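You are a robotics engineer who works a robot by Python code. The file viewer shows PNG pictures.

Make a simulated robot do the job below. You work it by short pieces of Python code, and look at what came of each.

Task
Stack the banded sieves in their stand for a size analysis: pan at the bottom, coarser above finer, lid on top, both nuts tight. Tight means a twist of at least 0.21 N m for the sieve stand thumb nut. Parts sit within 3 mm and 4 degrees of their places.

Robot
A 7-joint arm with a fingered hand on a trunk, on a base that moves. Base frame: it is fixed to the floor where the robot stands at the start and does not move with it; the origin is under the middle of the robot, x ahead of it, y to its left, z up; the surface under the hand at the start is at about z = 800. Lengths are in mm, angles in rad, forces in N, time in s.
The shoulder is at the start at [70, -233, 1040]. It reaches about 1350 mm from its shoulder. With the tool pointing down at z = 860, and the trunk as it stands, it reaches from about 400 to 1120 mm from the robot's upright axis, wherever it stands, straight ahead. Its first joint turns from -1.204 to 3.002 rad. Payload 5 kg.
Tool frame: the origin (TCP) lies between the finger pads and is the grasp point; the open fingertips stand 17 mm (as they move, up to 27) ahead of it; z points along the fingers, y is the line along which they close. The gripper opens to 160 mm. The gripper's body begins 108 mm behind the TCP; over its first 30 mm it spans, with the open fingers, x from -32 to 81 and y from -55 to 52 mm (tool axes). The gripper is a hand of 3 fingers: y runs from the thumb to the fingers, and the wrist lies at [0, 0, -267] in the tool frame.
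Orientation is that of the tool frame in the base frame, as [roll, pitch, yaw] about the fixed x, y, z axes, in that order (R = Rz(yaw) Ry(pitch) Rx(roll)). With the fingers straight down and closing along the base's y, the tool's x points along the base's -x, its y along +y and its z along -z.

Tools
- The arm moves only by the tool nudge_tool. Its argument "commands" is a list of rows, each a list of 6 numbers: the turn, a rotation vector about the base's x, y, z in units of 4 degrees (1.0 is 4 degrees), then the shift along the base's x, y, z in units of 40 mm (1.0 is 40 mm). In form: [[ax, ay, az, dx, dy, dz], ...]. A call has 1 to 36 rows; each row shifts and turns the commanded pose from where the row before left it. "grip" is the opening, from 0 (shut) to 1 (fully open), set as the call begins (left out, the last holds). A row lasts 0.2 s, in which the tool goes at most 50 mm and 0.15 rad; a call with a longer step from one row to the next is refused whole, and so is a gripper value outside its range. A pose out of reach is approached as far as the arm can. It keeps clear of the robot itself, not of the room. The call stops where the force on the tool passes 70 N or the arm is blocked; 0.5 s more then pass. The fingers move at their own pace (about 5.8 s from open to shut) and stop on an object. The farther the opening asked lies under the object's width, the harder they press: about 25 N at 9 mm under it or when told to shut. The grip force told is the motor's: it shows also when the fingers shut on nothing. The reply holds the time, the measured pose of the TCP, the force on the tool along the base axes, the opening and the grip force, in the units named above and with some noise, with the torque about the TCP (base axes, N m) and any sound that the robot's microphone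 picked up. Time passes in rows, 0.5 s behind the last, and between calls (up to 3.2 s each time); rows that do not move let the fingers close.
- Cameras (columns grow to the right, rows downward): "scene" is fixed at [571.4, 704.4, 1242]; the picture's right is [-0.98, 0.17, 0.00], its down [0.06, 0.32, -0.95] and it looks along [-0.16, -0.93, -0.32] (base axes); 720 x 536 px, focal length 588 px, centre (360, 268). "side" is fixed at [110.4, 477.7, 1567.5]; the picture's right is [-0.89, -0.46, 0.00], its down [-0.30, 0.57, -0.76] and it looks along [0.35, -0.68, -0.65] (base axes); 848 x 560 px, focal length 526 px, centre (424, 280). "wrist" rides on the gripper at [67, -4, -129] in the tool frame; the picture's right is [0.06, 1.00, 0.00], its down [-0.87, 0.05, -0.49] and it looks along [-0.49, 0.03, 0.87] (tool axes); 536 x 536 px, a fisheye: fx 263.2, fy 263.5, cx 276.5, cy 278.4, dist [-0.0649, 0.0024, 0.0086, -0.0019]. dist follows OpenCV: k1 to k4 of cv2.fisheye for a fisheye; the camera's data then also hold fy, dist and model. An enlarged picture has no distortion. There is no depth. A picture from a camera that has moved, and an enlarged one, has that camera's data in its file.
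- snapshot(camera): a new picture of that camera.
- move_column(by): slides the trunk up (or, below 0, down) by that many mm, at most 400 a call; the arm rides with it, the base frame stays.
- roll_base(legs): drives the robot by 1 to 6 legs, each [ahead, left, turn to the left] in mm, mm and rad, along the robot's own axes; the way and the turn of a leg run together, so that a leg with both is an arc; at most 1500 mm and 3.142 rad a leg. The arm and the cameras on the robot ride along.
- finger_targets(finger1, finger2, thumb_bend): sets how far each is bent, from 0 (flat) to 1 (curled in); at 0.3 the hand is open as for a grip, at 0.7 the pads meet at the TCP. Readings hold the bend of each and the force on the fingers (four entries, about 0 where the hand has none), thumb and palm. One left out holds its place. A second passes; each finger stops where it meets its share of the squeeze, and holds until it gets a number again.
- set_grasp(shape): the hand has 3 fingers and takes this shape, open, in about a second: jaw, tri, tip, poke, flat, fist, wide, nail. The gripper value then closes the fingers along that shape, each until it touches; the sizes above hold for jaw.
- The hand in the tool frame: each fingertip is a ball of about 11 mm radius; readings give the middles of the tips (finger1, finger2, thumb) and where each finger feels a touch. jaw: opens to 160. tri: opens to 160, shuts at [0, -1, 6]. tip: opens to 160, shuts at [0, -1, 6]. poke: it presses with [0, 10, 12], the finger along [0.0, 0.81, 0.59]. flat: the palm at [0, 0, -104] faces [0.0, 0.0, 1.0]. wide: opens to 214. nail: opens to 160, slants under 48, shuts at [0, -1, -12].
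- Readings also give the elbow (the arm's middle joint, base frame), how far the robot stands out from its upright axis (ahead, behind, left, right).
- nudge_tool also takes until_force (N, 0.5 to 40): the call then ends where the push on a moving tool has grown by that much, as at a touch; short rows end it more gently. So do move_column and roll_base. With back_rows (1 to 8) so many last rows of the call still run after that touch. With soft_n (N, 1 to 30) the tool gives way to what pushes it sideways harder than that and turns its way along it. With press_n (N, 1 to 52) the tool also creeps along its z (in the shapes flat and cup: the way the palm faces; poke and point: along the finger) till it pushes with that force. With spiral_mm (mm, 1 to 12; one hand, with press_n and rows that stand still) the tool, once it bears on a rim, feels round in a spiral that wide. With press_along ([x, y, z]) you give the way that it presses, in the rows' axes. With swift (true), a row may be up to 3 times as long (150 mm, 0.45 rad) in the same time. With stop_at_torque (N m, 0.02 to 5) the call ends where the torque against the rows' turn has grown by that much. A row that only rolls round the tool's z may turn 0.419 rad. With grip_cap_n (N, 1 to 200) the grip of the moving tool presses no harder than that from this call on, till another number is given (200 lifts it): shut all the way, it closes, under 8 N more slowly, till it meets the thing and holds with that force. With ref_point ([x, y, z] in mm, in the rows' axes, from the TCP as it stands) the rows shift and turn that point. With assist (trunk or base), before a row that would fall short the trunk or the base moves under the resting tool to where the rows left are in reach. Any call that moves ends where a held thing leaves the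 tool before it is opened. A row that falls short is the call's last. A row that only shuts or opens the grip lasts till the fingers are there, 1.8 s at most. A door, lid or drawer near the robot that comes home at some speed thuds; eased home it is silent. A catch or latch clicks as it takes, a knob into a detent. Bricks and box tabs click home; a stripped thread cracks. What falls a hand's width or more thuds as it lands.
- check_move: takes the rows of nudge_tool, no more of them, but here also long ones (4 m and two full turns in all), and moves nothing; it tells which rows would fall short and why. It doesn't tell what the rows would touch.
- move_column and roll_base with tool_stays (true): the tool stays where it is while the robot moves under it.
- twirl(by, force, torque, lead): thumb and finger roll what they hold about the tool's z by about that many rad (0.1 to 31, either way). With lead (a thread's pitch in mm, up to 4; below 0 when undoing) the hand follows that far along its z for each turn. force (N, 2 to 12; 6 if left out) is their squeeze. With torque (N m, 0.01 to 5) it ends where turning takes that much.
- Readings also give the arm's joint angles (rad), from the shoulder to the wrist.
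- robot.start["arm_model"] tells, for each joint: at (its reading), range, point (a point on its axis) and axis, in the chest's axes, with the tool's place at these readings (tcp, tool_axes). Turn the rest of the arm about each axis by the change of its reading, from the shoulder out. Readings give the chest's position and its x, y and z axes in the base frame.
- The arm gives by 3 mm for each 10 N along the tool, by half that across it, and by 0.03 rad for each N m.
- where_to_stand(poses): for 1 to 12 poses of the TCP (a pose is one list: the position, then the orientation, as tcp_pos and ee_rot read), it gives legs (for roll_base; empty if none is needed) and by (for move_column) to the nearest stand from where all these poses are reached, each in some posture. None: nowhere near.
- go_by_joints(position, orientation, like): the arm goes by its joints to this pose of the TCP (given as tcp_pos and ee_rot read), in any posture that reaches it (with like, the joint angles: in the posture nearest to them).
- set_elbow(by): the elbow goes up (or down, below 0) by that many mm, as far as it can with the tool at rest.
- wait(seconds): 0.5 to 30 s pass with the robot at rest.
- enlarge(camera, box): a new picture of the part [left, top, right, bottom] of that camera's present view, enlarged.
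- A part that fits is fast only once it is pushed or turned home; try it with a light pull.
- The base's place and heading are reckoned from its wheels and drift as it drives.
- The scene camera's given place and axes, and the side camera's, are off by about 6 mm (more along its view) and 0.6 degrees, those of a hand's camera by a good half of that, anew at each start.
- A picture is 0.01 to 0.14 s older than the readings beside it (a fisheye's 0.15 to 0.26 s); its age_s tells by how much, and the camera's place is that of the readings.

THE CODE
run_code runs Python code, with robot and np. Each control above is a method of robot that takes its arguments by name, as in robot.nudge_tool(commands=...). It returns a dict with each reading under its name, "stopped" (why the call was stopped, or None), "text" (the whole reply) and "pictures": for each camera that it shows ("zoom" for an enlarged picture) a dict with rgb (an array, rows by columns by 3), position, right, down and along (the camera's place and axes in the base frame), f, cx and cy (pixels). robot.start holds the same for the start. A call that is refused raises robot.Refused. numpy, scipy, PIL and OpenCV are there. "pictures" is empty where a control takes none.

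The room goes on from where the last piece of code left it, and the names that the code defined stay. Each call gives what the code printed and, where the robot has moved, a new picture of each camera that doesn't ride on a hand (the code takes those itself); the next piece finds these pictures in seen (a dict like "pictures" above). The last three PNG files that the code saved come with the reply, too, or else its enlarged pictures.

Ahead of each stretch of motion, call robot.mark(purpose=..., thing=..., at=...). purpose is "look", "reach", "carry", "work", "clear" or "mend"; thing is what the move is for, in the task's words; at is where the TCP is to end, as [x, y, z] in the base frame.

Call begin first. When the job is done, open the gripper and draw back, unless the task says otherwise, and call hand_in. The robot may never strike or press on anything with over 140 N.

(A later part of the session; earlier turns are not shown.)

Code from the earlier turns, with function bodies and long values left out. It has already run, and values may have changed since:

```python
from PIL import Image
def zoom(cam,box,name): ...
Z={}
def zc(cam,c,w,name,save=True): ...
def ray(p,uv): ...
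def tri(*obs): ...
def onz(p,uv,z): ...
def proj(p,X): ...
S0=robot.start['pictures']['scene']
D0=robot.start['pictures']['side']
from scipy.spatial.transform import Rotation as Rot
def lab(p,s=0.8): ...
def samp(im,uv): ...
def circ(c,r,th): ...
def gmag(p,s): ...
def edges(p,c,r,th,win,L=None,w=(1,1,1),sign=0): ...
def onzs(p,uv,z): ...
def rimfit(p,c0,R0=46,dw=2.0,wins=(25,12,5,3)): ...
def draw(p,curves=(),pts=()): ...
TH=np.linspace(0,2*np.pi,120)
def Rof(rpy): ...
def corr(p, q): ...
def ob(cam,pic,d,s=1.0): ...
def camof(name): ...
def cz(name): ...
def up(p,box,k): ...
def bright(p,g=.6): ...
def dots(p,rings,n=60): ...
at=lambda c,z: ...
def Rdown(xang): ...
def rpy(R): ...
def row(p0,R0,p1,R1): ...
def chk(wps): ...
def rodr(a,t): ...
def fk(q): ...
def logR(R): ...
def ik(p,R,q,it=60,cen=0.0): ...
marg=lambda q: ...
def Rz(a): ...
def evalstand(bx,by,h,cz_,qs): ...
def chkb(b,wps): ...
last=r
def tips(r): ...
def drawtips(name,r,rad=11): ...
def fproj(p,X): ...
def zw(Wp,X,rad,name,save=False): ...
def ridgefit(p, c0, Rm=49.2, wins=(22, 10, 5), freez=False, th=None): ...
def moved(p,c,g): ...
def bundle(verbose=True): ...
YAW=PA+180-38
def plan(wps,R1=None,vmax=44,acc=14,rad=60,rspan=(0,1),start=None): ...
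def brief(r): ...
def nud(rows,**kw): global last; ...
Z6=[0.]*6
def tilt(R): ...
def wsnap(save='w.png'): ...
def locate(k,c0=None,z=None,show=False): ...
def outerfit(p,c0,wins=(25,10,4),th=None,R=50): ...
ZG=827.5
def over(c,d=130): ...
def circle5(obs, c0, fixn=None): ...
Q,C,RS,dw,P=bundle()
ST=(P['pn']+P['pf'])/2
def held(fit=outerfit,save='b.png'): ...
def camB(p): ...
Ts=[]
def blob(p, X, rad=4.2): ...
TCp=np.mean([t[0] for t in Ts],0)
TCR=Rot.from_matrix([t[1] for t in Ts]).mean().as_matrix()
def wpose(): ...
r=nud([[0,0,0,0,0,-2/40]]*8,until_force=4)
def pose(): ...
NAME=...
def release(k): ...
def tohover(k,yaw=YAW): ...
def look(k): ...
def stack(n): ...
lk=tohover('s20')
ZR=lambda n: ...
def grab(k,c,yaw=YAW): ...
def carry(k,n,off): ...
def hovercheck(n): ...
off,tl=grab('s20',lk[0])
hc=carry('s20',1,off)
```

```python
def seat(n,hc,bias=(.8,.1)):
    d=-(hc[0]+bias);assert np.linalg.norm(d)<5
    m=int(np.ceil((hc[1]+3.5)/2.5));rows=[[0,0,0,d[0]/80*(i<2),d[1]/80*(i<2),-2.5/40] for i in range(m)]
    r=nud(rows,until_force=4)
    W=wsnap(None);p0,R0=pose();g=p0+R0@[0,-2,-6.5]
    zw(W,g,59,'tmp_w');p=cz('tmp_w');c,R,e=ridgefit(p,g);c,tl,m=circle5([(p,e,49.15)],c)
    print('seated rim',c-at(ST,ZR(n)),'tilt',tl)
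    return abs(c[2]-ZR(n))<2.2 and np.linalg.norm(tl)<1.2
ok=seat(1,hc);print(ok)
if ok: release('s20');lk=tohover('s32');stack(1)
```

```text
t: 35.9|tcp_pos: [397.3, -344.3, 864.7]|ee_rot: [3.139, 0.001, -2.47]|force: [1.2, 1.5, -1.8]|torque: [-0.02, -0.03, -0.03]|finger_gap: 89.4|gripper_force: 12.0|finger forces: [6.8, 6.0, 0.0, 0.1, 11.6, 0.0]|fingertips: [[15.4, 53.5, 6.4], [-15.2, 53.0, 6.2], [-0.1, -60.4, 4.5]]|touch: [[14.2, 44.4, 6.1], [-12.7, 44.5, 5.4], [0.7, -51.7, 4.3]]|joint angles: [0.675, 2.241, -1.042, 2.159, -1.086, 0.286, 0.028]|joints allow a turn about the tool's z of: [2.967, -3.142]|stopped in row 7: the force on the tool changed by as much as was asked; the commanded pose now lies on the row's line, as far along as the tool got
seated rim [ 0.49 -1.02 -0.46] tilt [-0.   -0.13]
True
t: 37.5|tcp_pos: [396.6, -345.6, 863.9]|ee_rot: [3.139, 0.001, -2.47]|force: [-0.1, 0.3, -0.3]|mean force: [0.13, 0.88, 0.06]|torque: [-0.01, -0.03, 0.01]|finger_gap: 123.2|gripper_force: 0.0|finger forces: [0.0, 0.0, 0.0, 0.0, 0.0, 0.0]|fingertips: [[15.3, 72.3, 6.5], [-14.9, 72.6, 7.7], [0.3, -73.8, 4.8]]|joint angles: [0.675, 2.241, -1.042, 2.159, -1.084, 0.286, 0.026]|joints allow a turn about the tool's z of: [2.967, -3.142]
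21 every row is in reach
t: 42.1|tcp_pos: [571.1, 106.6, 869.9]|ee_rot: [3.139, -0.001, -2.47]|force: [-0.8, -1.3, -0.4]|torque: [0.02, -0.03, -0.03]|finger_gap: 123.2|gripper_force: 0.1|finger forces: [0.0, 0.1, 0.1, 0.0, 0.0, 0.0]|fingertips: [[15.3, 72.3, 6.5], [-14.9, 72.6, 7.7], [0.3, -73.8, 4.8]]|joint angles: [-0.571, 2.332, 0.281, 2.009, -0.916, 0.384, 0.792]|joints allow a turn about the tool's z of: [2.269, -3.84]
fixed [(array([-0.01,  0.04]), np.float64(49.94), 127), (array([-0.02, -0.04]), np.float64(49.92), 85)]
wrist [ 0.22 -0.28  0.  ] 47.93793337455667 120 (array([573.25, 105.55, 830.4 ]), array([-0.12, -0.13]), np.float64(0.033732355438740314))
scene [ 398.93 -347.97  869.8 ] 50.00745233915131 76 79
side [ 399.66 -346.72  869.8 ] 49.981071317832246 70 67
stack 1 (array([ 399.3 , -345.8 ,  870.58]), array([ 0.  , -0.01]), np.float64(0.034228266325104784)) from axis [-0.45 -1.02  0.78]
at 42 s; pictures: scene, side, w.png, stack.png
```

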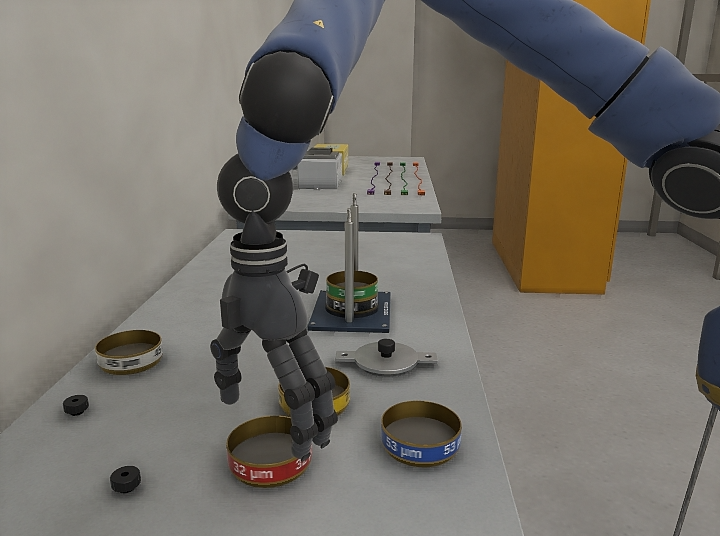

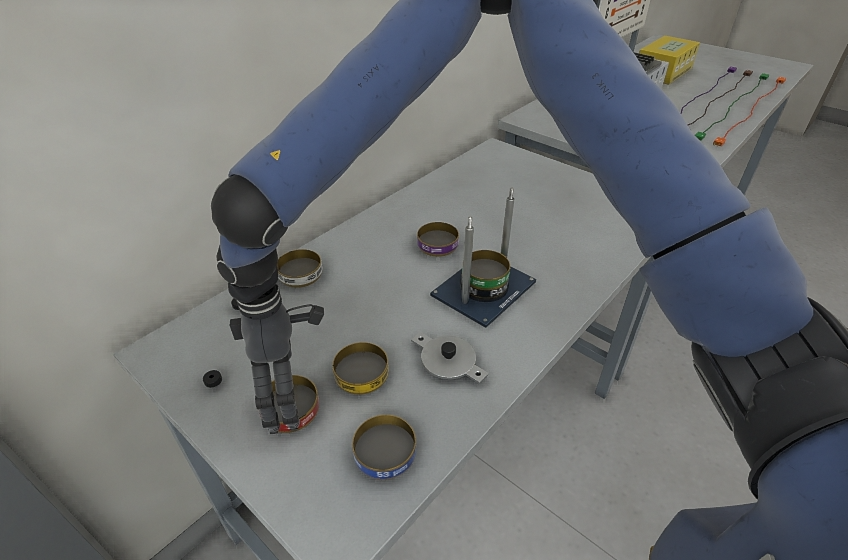

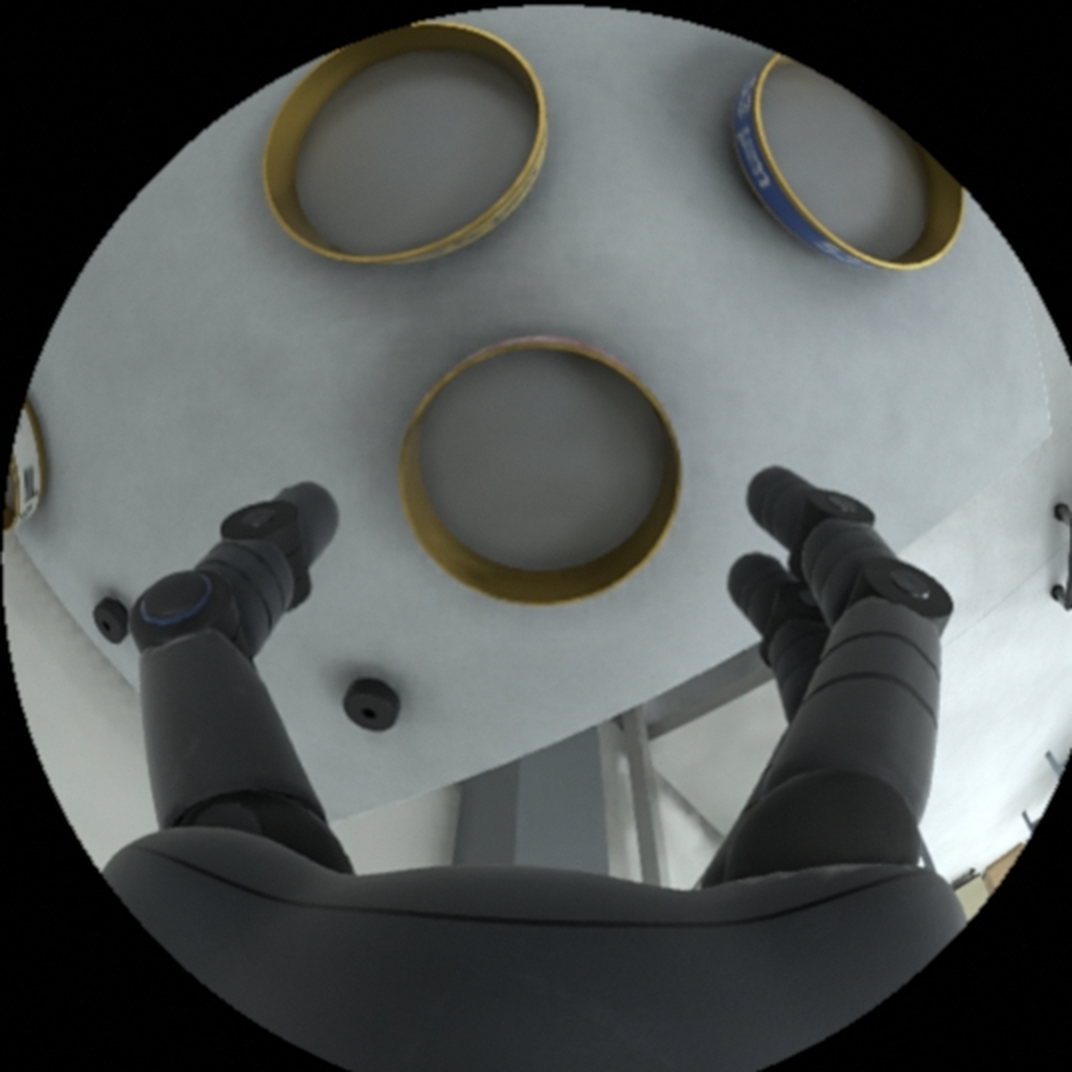

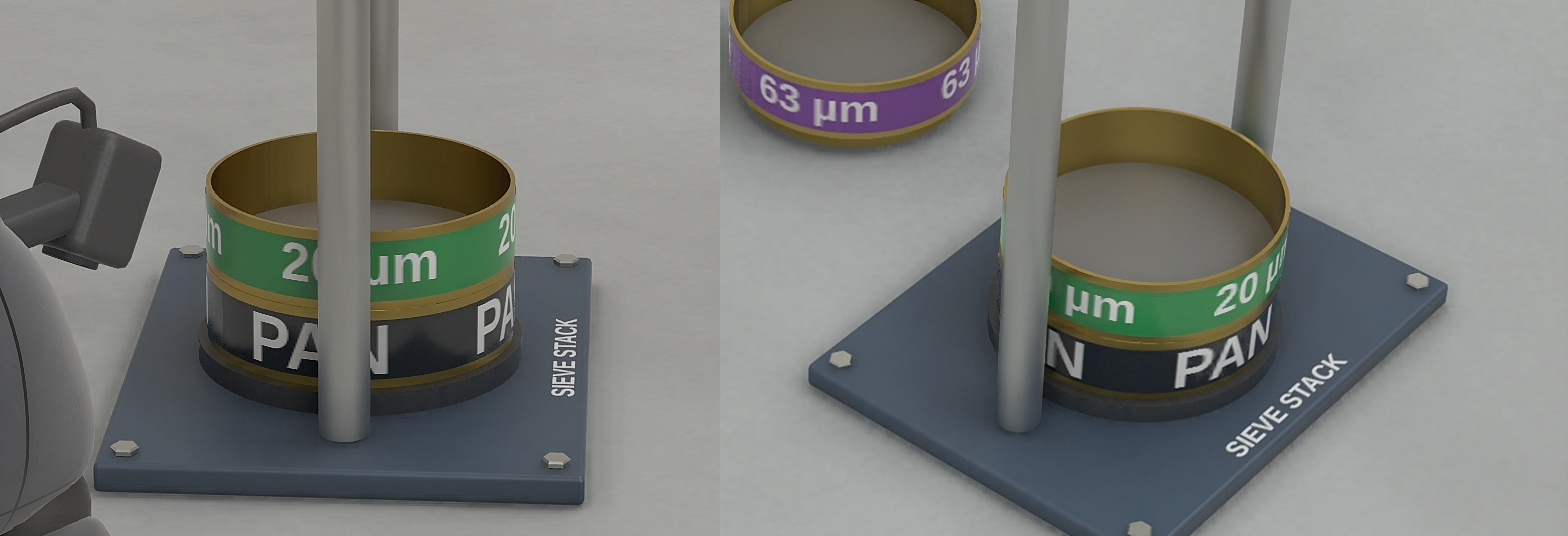

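```python
def look(k):
    W=wsnap();o=locate(k);print('fixed',[(x[0][:2]-C[k][:2],x[1],x[2]) for x in o])
    zw(W,C[k],62,'tmp_w');p=cz('tmp_w');c,R,e=ridgefit(p,C[k]);c5=circle5([(p,e,49.15)],c);print('wrist',c5[0]-C[k],c5[1:],len(e));return c5[0],R,len(e)
def grab(k,c,yaw=YAW):
    assert np.linalg.norm(c-C[k])<8
    Rg=Rdown(yaw);tg=(.8*np.array(c)+.2*C[k])-Rg@[-.2,-1.8,-6.5]
    nud(plan([tg],Rg,vmax=20,acc=9));r=nud([Z6],grip=.52,grip_cap_n=12)
    assert 85<r['finger_gap']<99 and r['finger forces'][4]>3
    return held(ridgefit)
lk=look('s32');off,tl=grab('s32',lk[0]);hc=carry('s32',2,off)
```

```text
fixed [(array([-0.01,  0.04]), np.float64(49.95), 127), (array([ 0.03, -0.  ]), np.float64(49.96), 85)]
wrist [ 1.54  0.75 -4.27] (array([-0.13, -0.15]), np.float64(0.03395502274652884)) 120
t: 43.4|tcp_pos: [571.2, 106.0, 826.4]|ee_rot: [3.137, -0.001, -2.47]|force: [-0.2, -0.8, 0.0]|torque: [-0.02, 0.03, 0.02]|finger_gap: 123.2|gripper_force: 0.1|finger forces: [0.0, 0.1, 0.0, 0.0, 0.0, 0.0]|fingertips: [[15.3, 72.3, 6.5], [-14.9, 72.6, 7.7], [0.3, -73.8, 4.8]]|joint angles: [-0.644, 2.323, 0.281, 2.005, -0.874, 0.323, 0.799]|joints allow a turn about the tool's z of: [2.269, -3.84]
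t: 45.1|tcp_pos: [571.3, 106.0, 826.3]|ee_rot: [3.137, -0.001, -2.47]|force: [0.2, -0.6, -0.6]|mean force: [-0.05, 0.04, 0.21]|torque: [0.04, 0.04, 0.0]|finger_gap: 89.6|gripper_force: 11.7|finger forces: [5.9, 6.2, 0.0, 0.0, 11.9, 0.1]|fingertips: [[14.6, 53.7, 6.5], [-15.0, 52.8, 5.4], [0.0, -61.5, 5.3]]|touch: [[13.4, 45.4, 5.6], [-14.1, 45.0, 6.1], [-0.9, -51.1, 5.1]]|joint angles: [-0.644, 2.323, 0.281, 2.005, -0.874, 0.321, 0.799]|joints allow a turn about the tool's z of: [2.269, -3.84]
held (array([573.47, 103.12, 832.62]), array([-0.11,  0.04]), np.float64(0.05287778897466211)) n 107 in tool [ 0.32 -3.15 -7.36]
23 every row is in reach
t: 50.1|tcp_pos: [398.8, -341.8, 904.0]|ee_rot: [-3.136, 0.001, -2.481]|force: [-0.2, -0.3, -2.3]|torque: [-0.02, 0.01, -0.01]|finger_gap: 89.8|gripper_force: 11.4|finger forces: [5.9, 6.3, 0.0, 0.0, 11.9, 0.1]|fingertips: [[14.6, 53.7, 6.5], [-15.0, 52.8, 5.4], [0.0, -61.5, 5.3]]|touch: [[13.0, 45.0, 6.0], [-14.1, 45.6, 5.7], [-1.1, -51.7, 4.9]]|joint angles: [0.661, 2.281, -0.969, 2.162, -1.121, 0.342, 0.038]|joints allow a turn about the tool's z of: [2.967, -3.142]
held rim [ 399.64 -344.86  911.96] tilt [-0.55  0.42] 112 bolt offset [-0.1  -0.61] skirt from axis [0.31 0.29] to go 15.46104997061218
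at 50 s; pictures: scene, side, w.png, b.png
```

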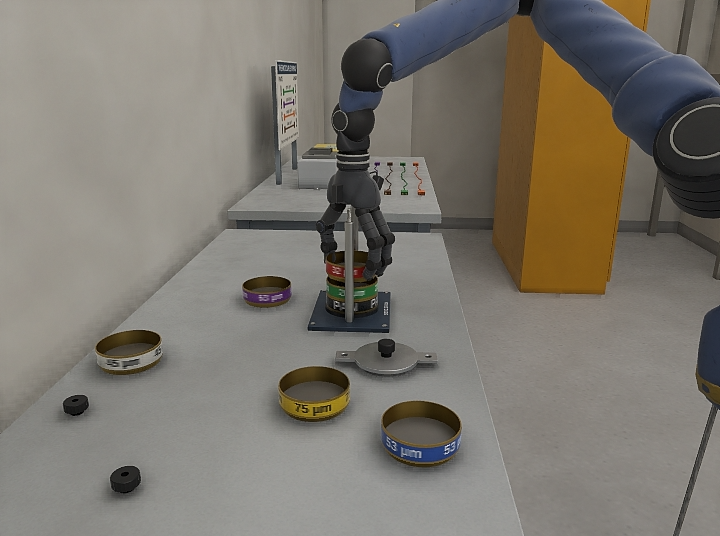

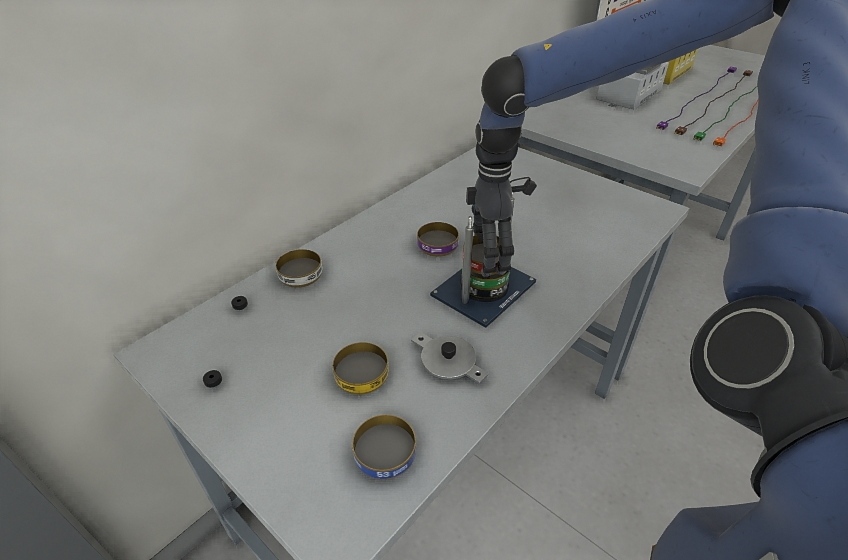

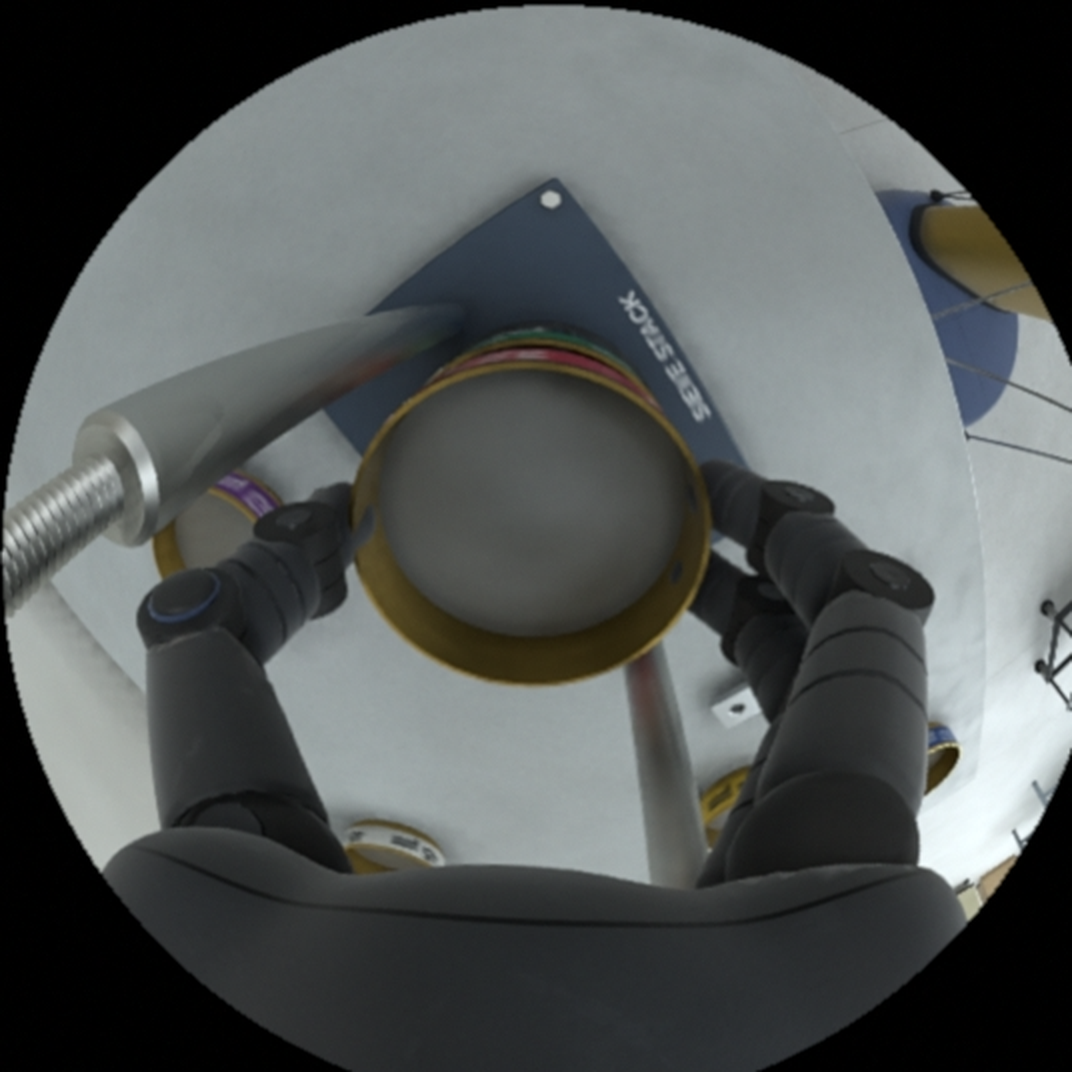

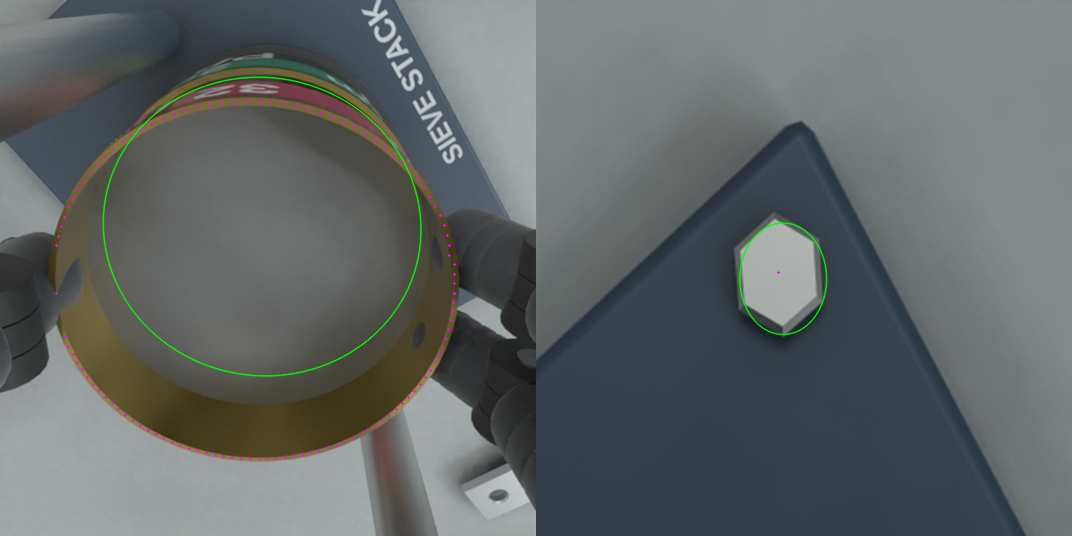

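```python
ok=seat(2,hc,bias=(.2,-.4));print(ok)
if ok: release('s32');lk=tohover('s45');stack(2)
```

```text
t: 52.5|tcp_pos: [397.5, -343.7, 886.1]|ee_rot: [-3.136, 0.0, -2.481]|force: [0.1, 0.0, -0.2]|torque: [0.05, 0.03, 0.0]|finger_gap: 89.4|gripper_force: 11.8|finger forces: [5.9, 6.4, 0.0, 0.0, 12.6, 0.1]|fingertips: [[15.5, 51.4, 6.5], [-15.0, 52.8, 5.4], [0.0, -61.5, 5.3]]|touch: [[12.5, 43.9, 6.3], [-13.9, 45.7, 6.0], [-0.7, -52.9, 4.9]]|joint angles: [0.663, 2.267, -0.998, 2.166, -1.103, 0.316, 0.04]|joints allow a turn about the tool's z of: [2.967, -3.142]|stopped in row 8: the force on the tool changed by as much as was asked; the commanded pose now lies on the row's line, as far along as the tool got
seated rim [-1.25 -0.65 -0.58] tilt [-0.17  0.23]
True
t: 54.0|tcp_pos: [397.5, -343.6, 886.2]|ee_rot: [-3.135, 0.0, -2.482]|force: [0.0, 0.2, -0.2]|mean force: [-0.17, -0.28, -0.13]|torque: [-0.02, 0.0, -0.01]|finger_gap: 123.0|gripper_force: 0.1|finger forces: [0.0, 0.0, 0.0, 0.0, 0.0, 0.1]|fingertips: [[15.1, 71.7, 6.7], [-14.6, 71.7, 6.8], [0.3, -74.8, 4.4]]|joint angles: [0.663, 2.269, -0.998, 2.168, -1.103, 0.314, 0.04]|joints allow a turn about the tool's z of: [2.967, -3.142]
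19 every row is in reach
t: 58.3|tcp_pos: [788.6, -197.0, 870.4]|ee_rot: [3.14, 0.004, -2.473]|force: [0.4, 0.5, 0.8]|torque: [0.0, 0.0, 0.0]|finger_gap: 123.9|gripper_force: 0.1|finger forces: [0.0, 0.0, 0.1, 0.1, 0.0, 0.1]|fingertips: [[15.1, 71.7, 6.7], [-15.1, 73.1, 5.8], [-0.3, -73.7, 4.4]]|joint angles: [-0.607, 2.183, 0.03, 1.356, -1.0, 0.611, 0.068]|joints allow a turn about the tool's z of: [3.142, -3.665]
fixed [(array([-0.04,  0.01]), np.float64(49.94), 128), (array([-0.03, -0.12]), np.float64(49.92), 123)]
wrist [ 0.54  0.26 -1.72] (array([-0.37, -0.03]), np.float64(0.037391457653342286)) 120
scene [ 398.61 -347.34  895.8 ] 50.01390087823436 77 80
side [ 399.35 -346.02  895.8 ] 49.965268219917306 69 69
stack 2 (array([ 399.  , -345.09,  896.56]), array([ 0.01, -0.01]), np.float64(0.05040681573344585)) from axis [-0.75 -0.3   0.76]
at 58 s; pictures: scene, side, w.png, stack.png
```

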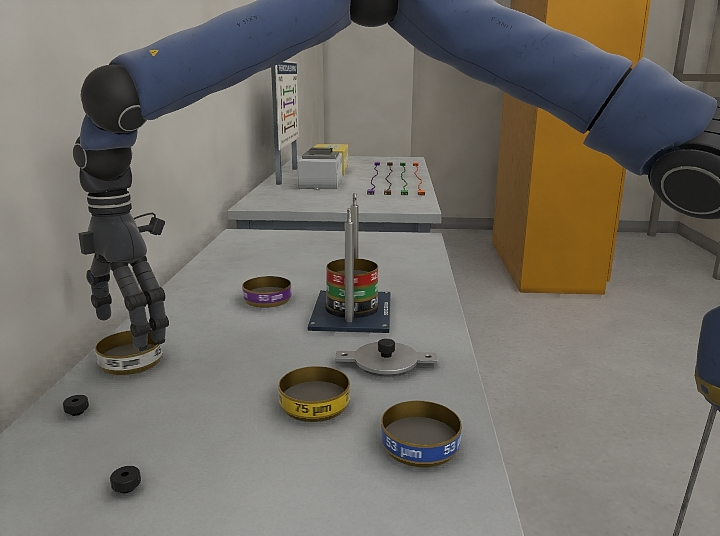

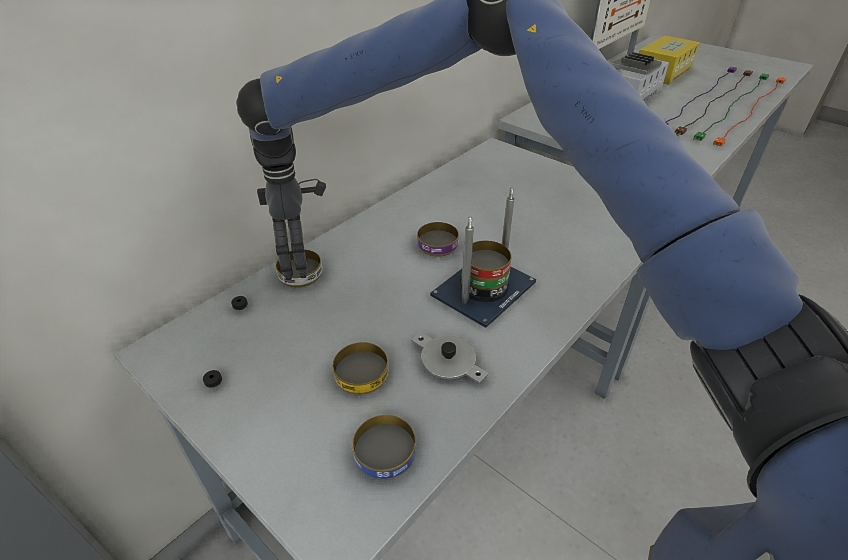

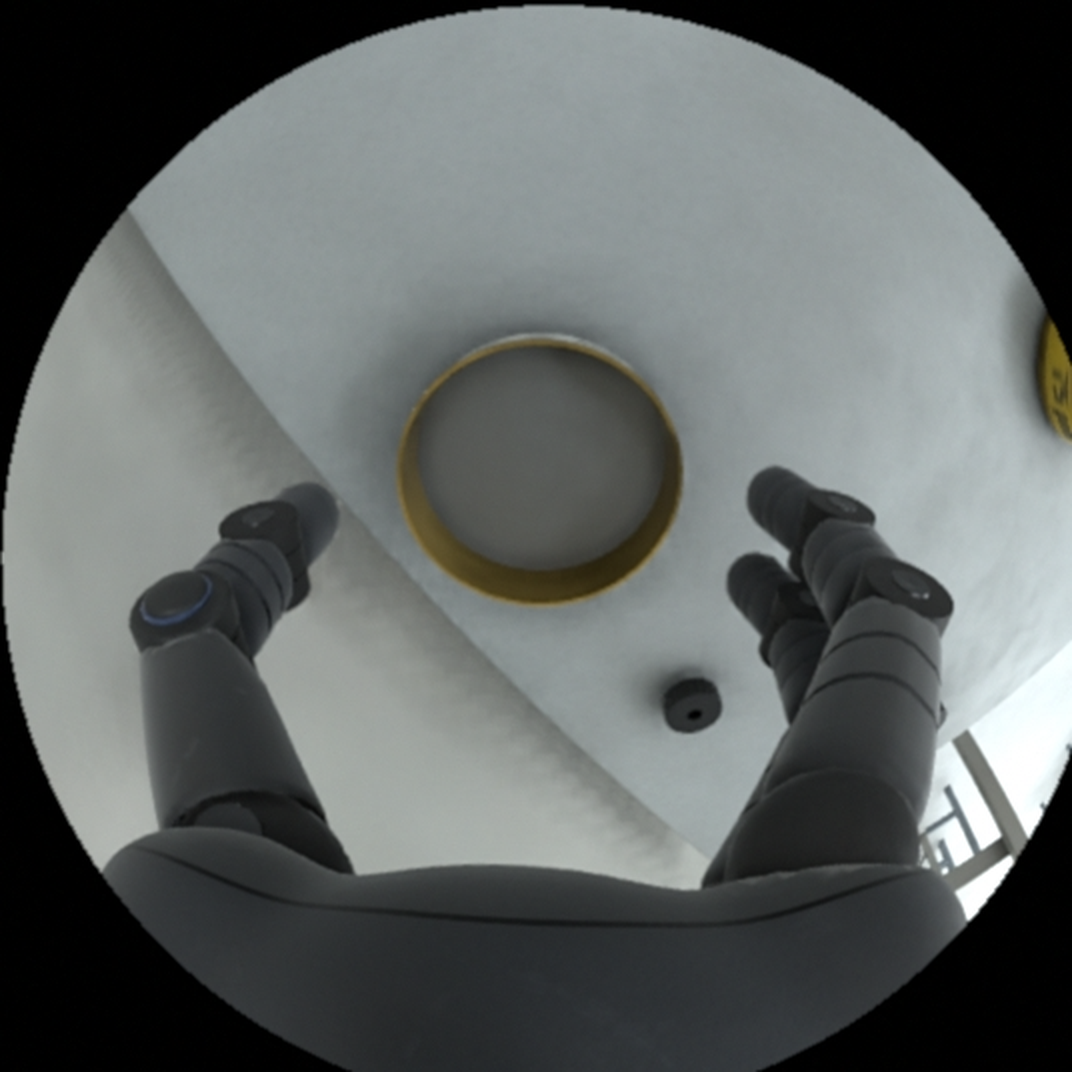

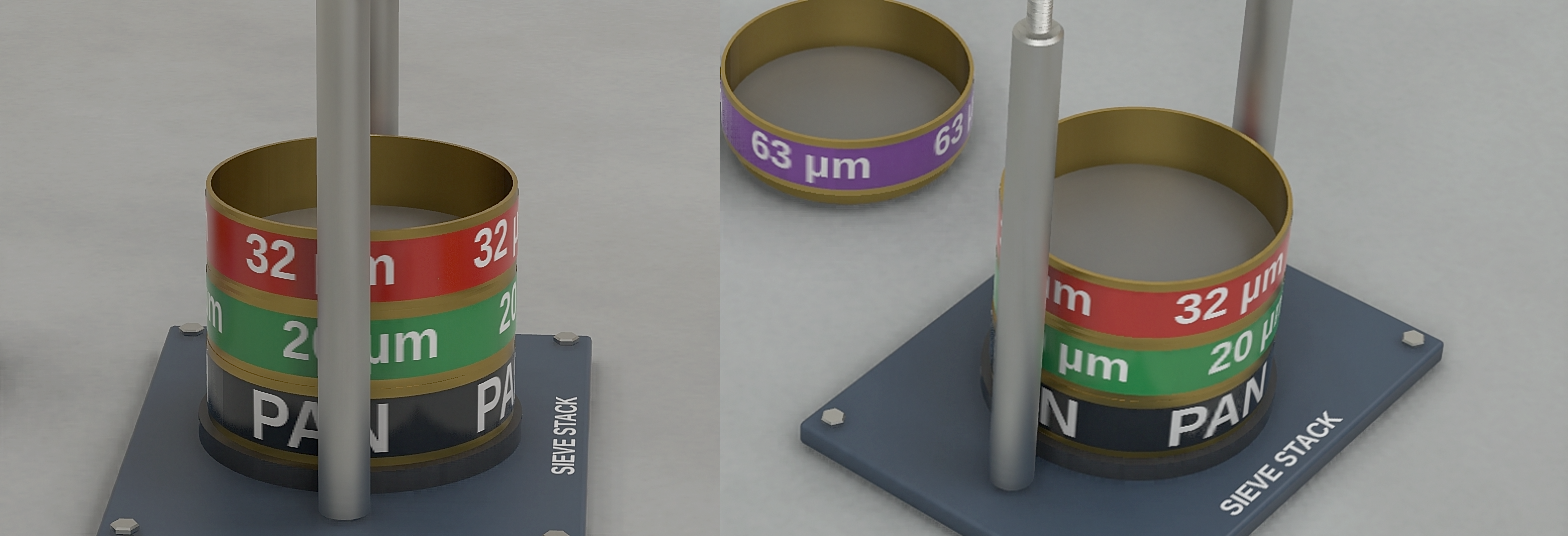

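```python
off,tl=grab('s45',lk[0]);hc=carry('s45',3,off)
```

```text
t: 59.5|tcp_pos: [787.4, -197.7, 824.4]|ee_rot: [3.139, -0.004, -2.47]|force: [-0.9, 0.8, -1.1]|torque: [-0.03, 0.0, -0.02]|finger_gap: 123.9|gripper_force: 0.1|finger forces: [0.1, 0.0, 0.1, 0.0, 0.0, 0.0]|fingertips: [[15.1, 71.7, 6.7], [-15.1, 73.1, 5.8], [-0.3, -73.7, 4.4]]|joint angles: [-0.672, 2.161, 0.051, 1.358, -0.955, 0.578, 0.091]|joints allow a turn about the tool's z of: [3.142, -3.665]
t: 61.0|tcp_pos: [787.4, -197.7, 824.3]|ee_rot: [3.138, -0.004, -2.47]|force: [0.2, 1.2, 0.7]|mean force: [-0.06, 0.23, -0.1]|torque: [0.01, 0.04, -0.02]|finger_gap: 89.6|gripper_force: 12.1|finger forces: [6.1, 6.2, 0.0, 0.1, 12.2, 0.0]|fingertips: [[15.2, 51.5, 5.8], [-14.1, 52.4, 5.9], [-0.5, -61.4, 5.5]]|touch: [[12.7, 44.2, 5.7], [-15.5, 45.6, 5.9], [-1.2, -52.3, 4.1]]|joint angles: [-0.672, 2.161, 0.051, 1.358, -0.955, 0.579, 0.091]|joints allow a turn about the tool's z of: [3.142, -3.665]
held (array([ 789.88, -199.48,  833.17]), array([-0.21, -0.13]), np.float64(0.04517257014530429)) n 113 in tool [-0.54 -3.07 -8.62]
21 every row is in reach
t: 65.6|tcp_pos: [396.5, -341.2, 930.6]|ee_rot: [3.141, 0.002, -2.471]|force: [-0.5, -0.8, -1.9]|torque: [-0.03, 0.04, 0.02]|finger_gap: 89.3|gripper_force: 11.9|finger forces: [6.5, 6.1, 0.1, 0.0, 12.6, 0.0]|fingertips: [[15.2, 51.5, 5.8], [-14.1, 52.4, 5.9], [0.1, -62.2, 5.7]]|touch: [[13.6, 43.3, 5.9], [-14.0, 45.2, 6.2], [-0.8, -52.3, 5.9]]|joint angles: [0.651, 2.314, -0.925, 2.157, -1.138, 0.396, 0.021]|joints allow a turn about the tool's z of: [2.967, -3.142]
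held rim [ 400.25 -343.35  939.43] tilt [-0.84  0.05] 111 bolt offset [1.69 0.35] skirt from axis [-0.7   1.05] to go 16.932432129987774
at 66 s; pictures: scene, side, w.png, b.png
```

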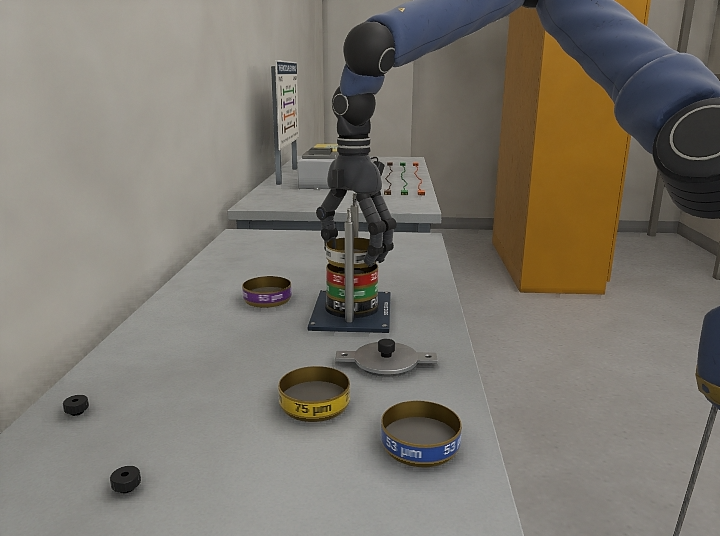

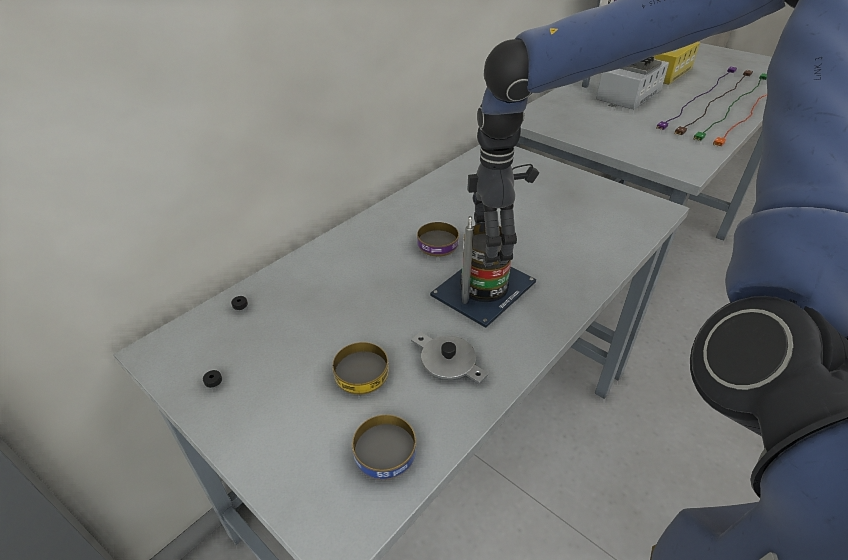

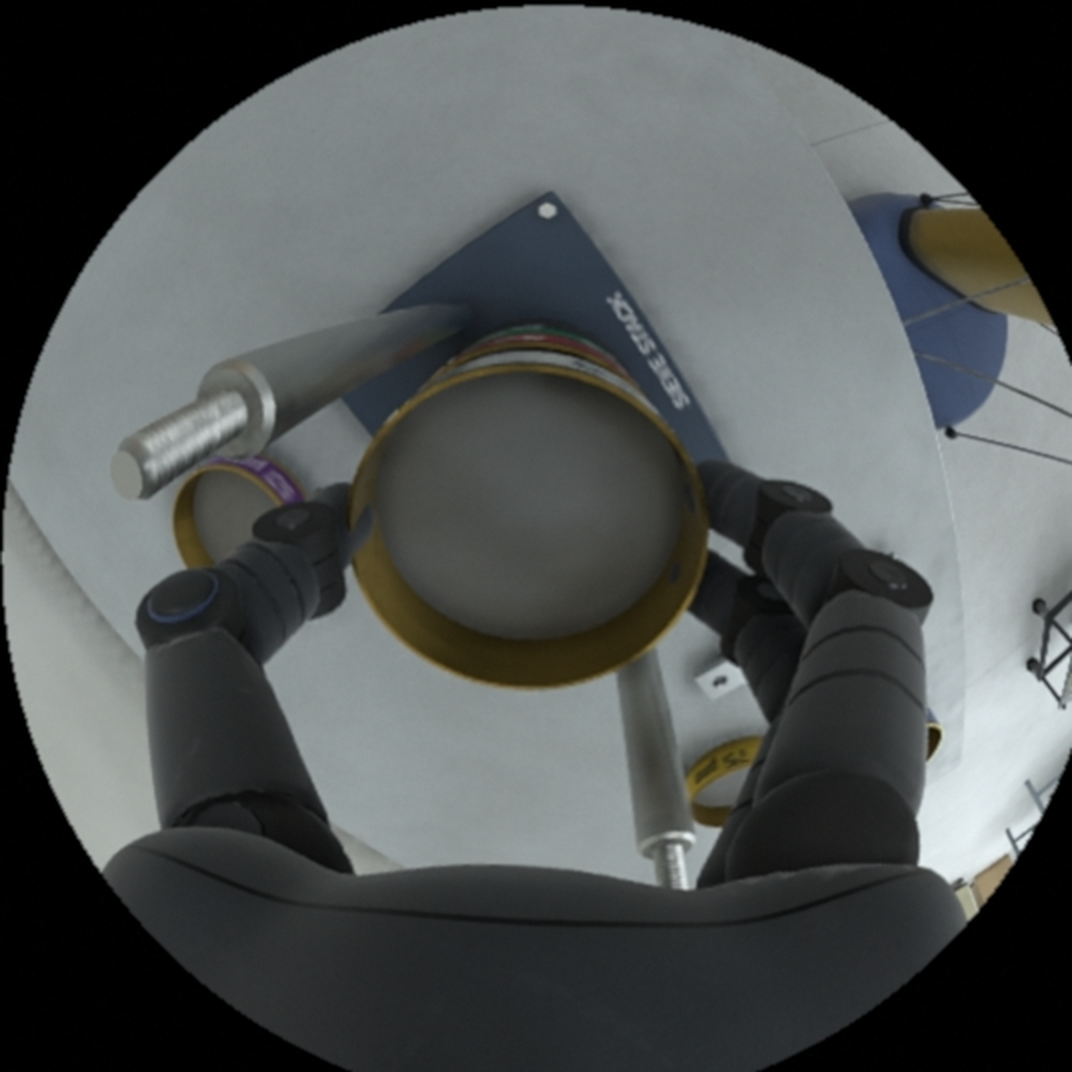

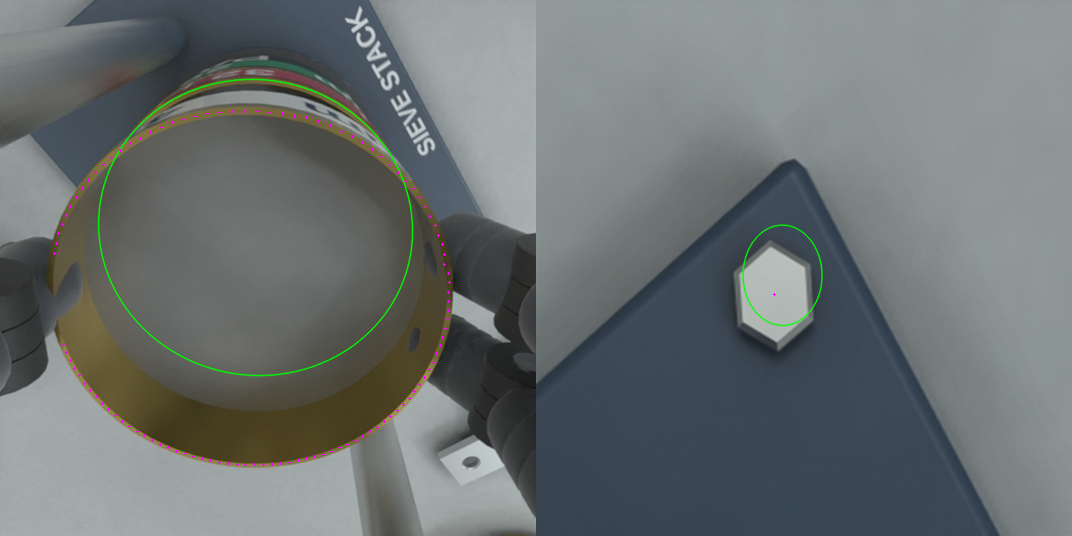

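```python
ok=seat(3,hc,bias=(0,-.4));print(ok)
if ok: release('s45');lk=tohover('s53');stack(3)
```

```text
t: 68.1|tcp_pos: [397.4, -343.4, 912.5]|ee_rot: [3.14, 0.002, -2.471]|force: [0.4, 0.0, -0.5]|torque: [0.02, 0.04, 0.0]|finger_gap: 88.7|gripper_force: 12.2|finger forces: [6.8, 6.0, 0.1, 0.1, 13.2, 0.2]|fingertips: [[15.2, 51.5, 5.8], [-14.3, 52.2, 6.5], [0.1, -62.2, 5.7]]|touch: [[13.1, 43.6, 5.9], [-13.4, 43.9, 5.8], [-1.3, -52.6, 4.9]]|joint angles: [0.653, 2.295, -0.956, 2.155, -1.121, 0.367, 0.023]|joints allow a turn about the tool's z of: [2.967, -3.142]|stopped in row 9: the force on the tool changed by as much as was asked; the commanded pose now lies on the row's line, as far along as the tool got
seated rim [ 2.42 -1.05 -1.31] tilt [-0.1   0.07]
True
t: 69.6|tcp_pos: [398.1, -344.8, 911.7]|ee_rot: [-3.141, 0.001, -2.47]|force: [-0.2, -0.5, -0.3]|mean force: [-0.27, 0.16, 0.2]|torque: [0.01, -0.02, -0.01]|finger_gap: 123.9|gripper_force: 0.2|finger forces: [0.0, 0.0, 0.0, 0.1, 0.2, 0.0]|fingertips: [[15.0, 73.2, 5.2], [-14.7, 72.1, 6.4], [-0.8, -74.4, 5.1]]|joint angles: [0.654, 2.295, -0.958, 2.157, -1.119, 0.363, 0.021]|joints allow a turn about the tool's z of: [2.967, -3.142]
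19 every row is in reach
t: 73.8|tcp_pos: [380.2, 101.0, 869.9]|ee_rot: [-3.141, 0.001, -2.47]|force: [0.0, 0.5, -0.2]|torque: [0.0, -0.03, -0.01]|finger_gap: 124.1|gripper_force: 0.0|finger forces: [0.1, 0.1, 0.0, 0.0, 0.0, 0.0]|fingertips: [[15.0, 73.2, 5.2], [-15.0, 73.0, 5.5], [-0.8, -74.4, 5.1]]|joint angles: [-0.403, 2.342, 0.239, 2.435, -0.864, 0.243, 1.1]|joints allow a turn about the tool's z of: [1.92, -4.014]
fixed [(array([-0.04,  0.05]), np.float64(49.92), 170), (array([-0.02, -0.04]), np.float64(49.92), 108)]
wrist [ 0.35  1.99 -2.18] (array([-0.04,  0.01]), np.float64(0.013389583324716625)) 120
scene [ 400.39 -348.09  921.8 ] 50.038247097592006 76 74
side [ 401.13 -346.71  921.8 ] 49.950298297516014 71 72
stack 3 (array([ 400.79, -345.78,  922.52]), array([0.01, 0.  ]), np.float64(0.04377145853445086)) from axis [ 1.03 -1.    0.72]
at 74 s; pictures: scene, side, w.png, stack.png
```

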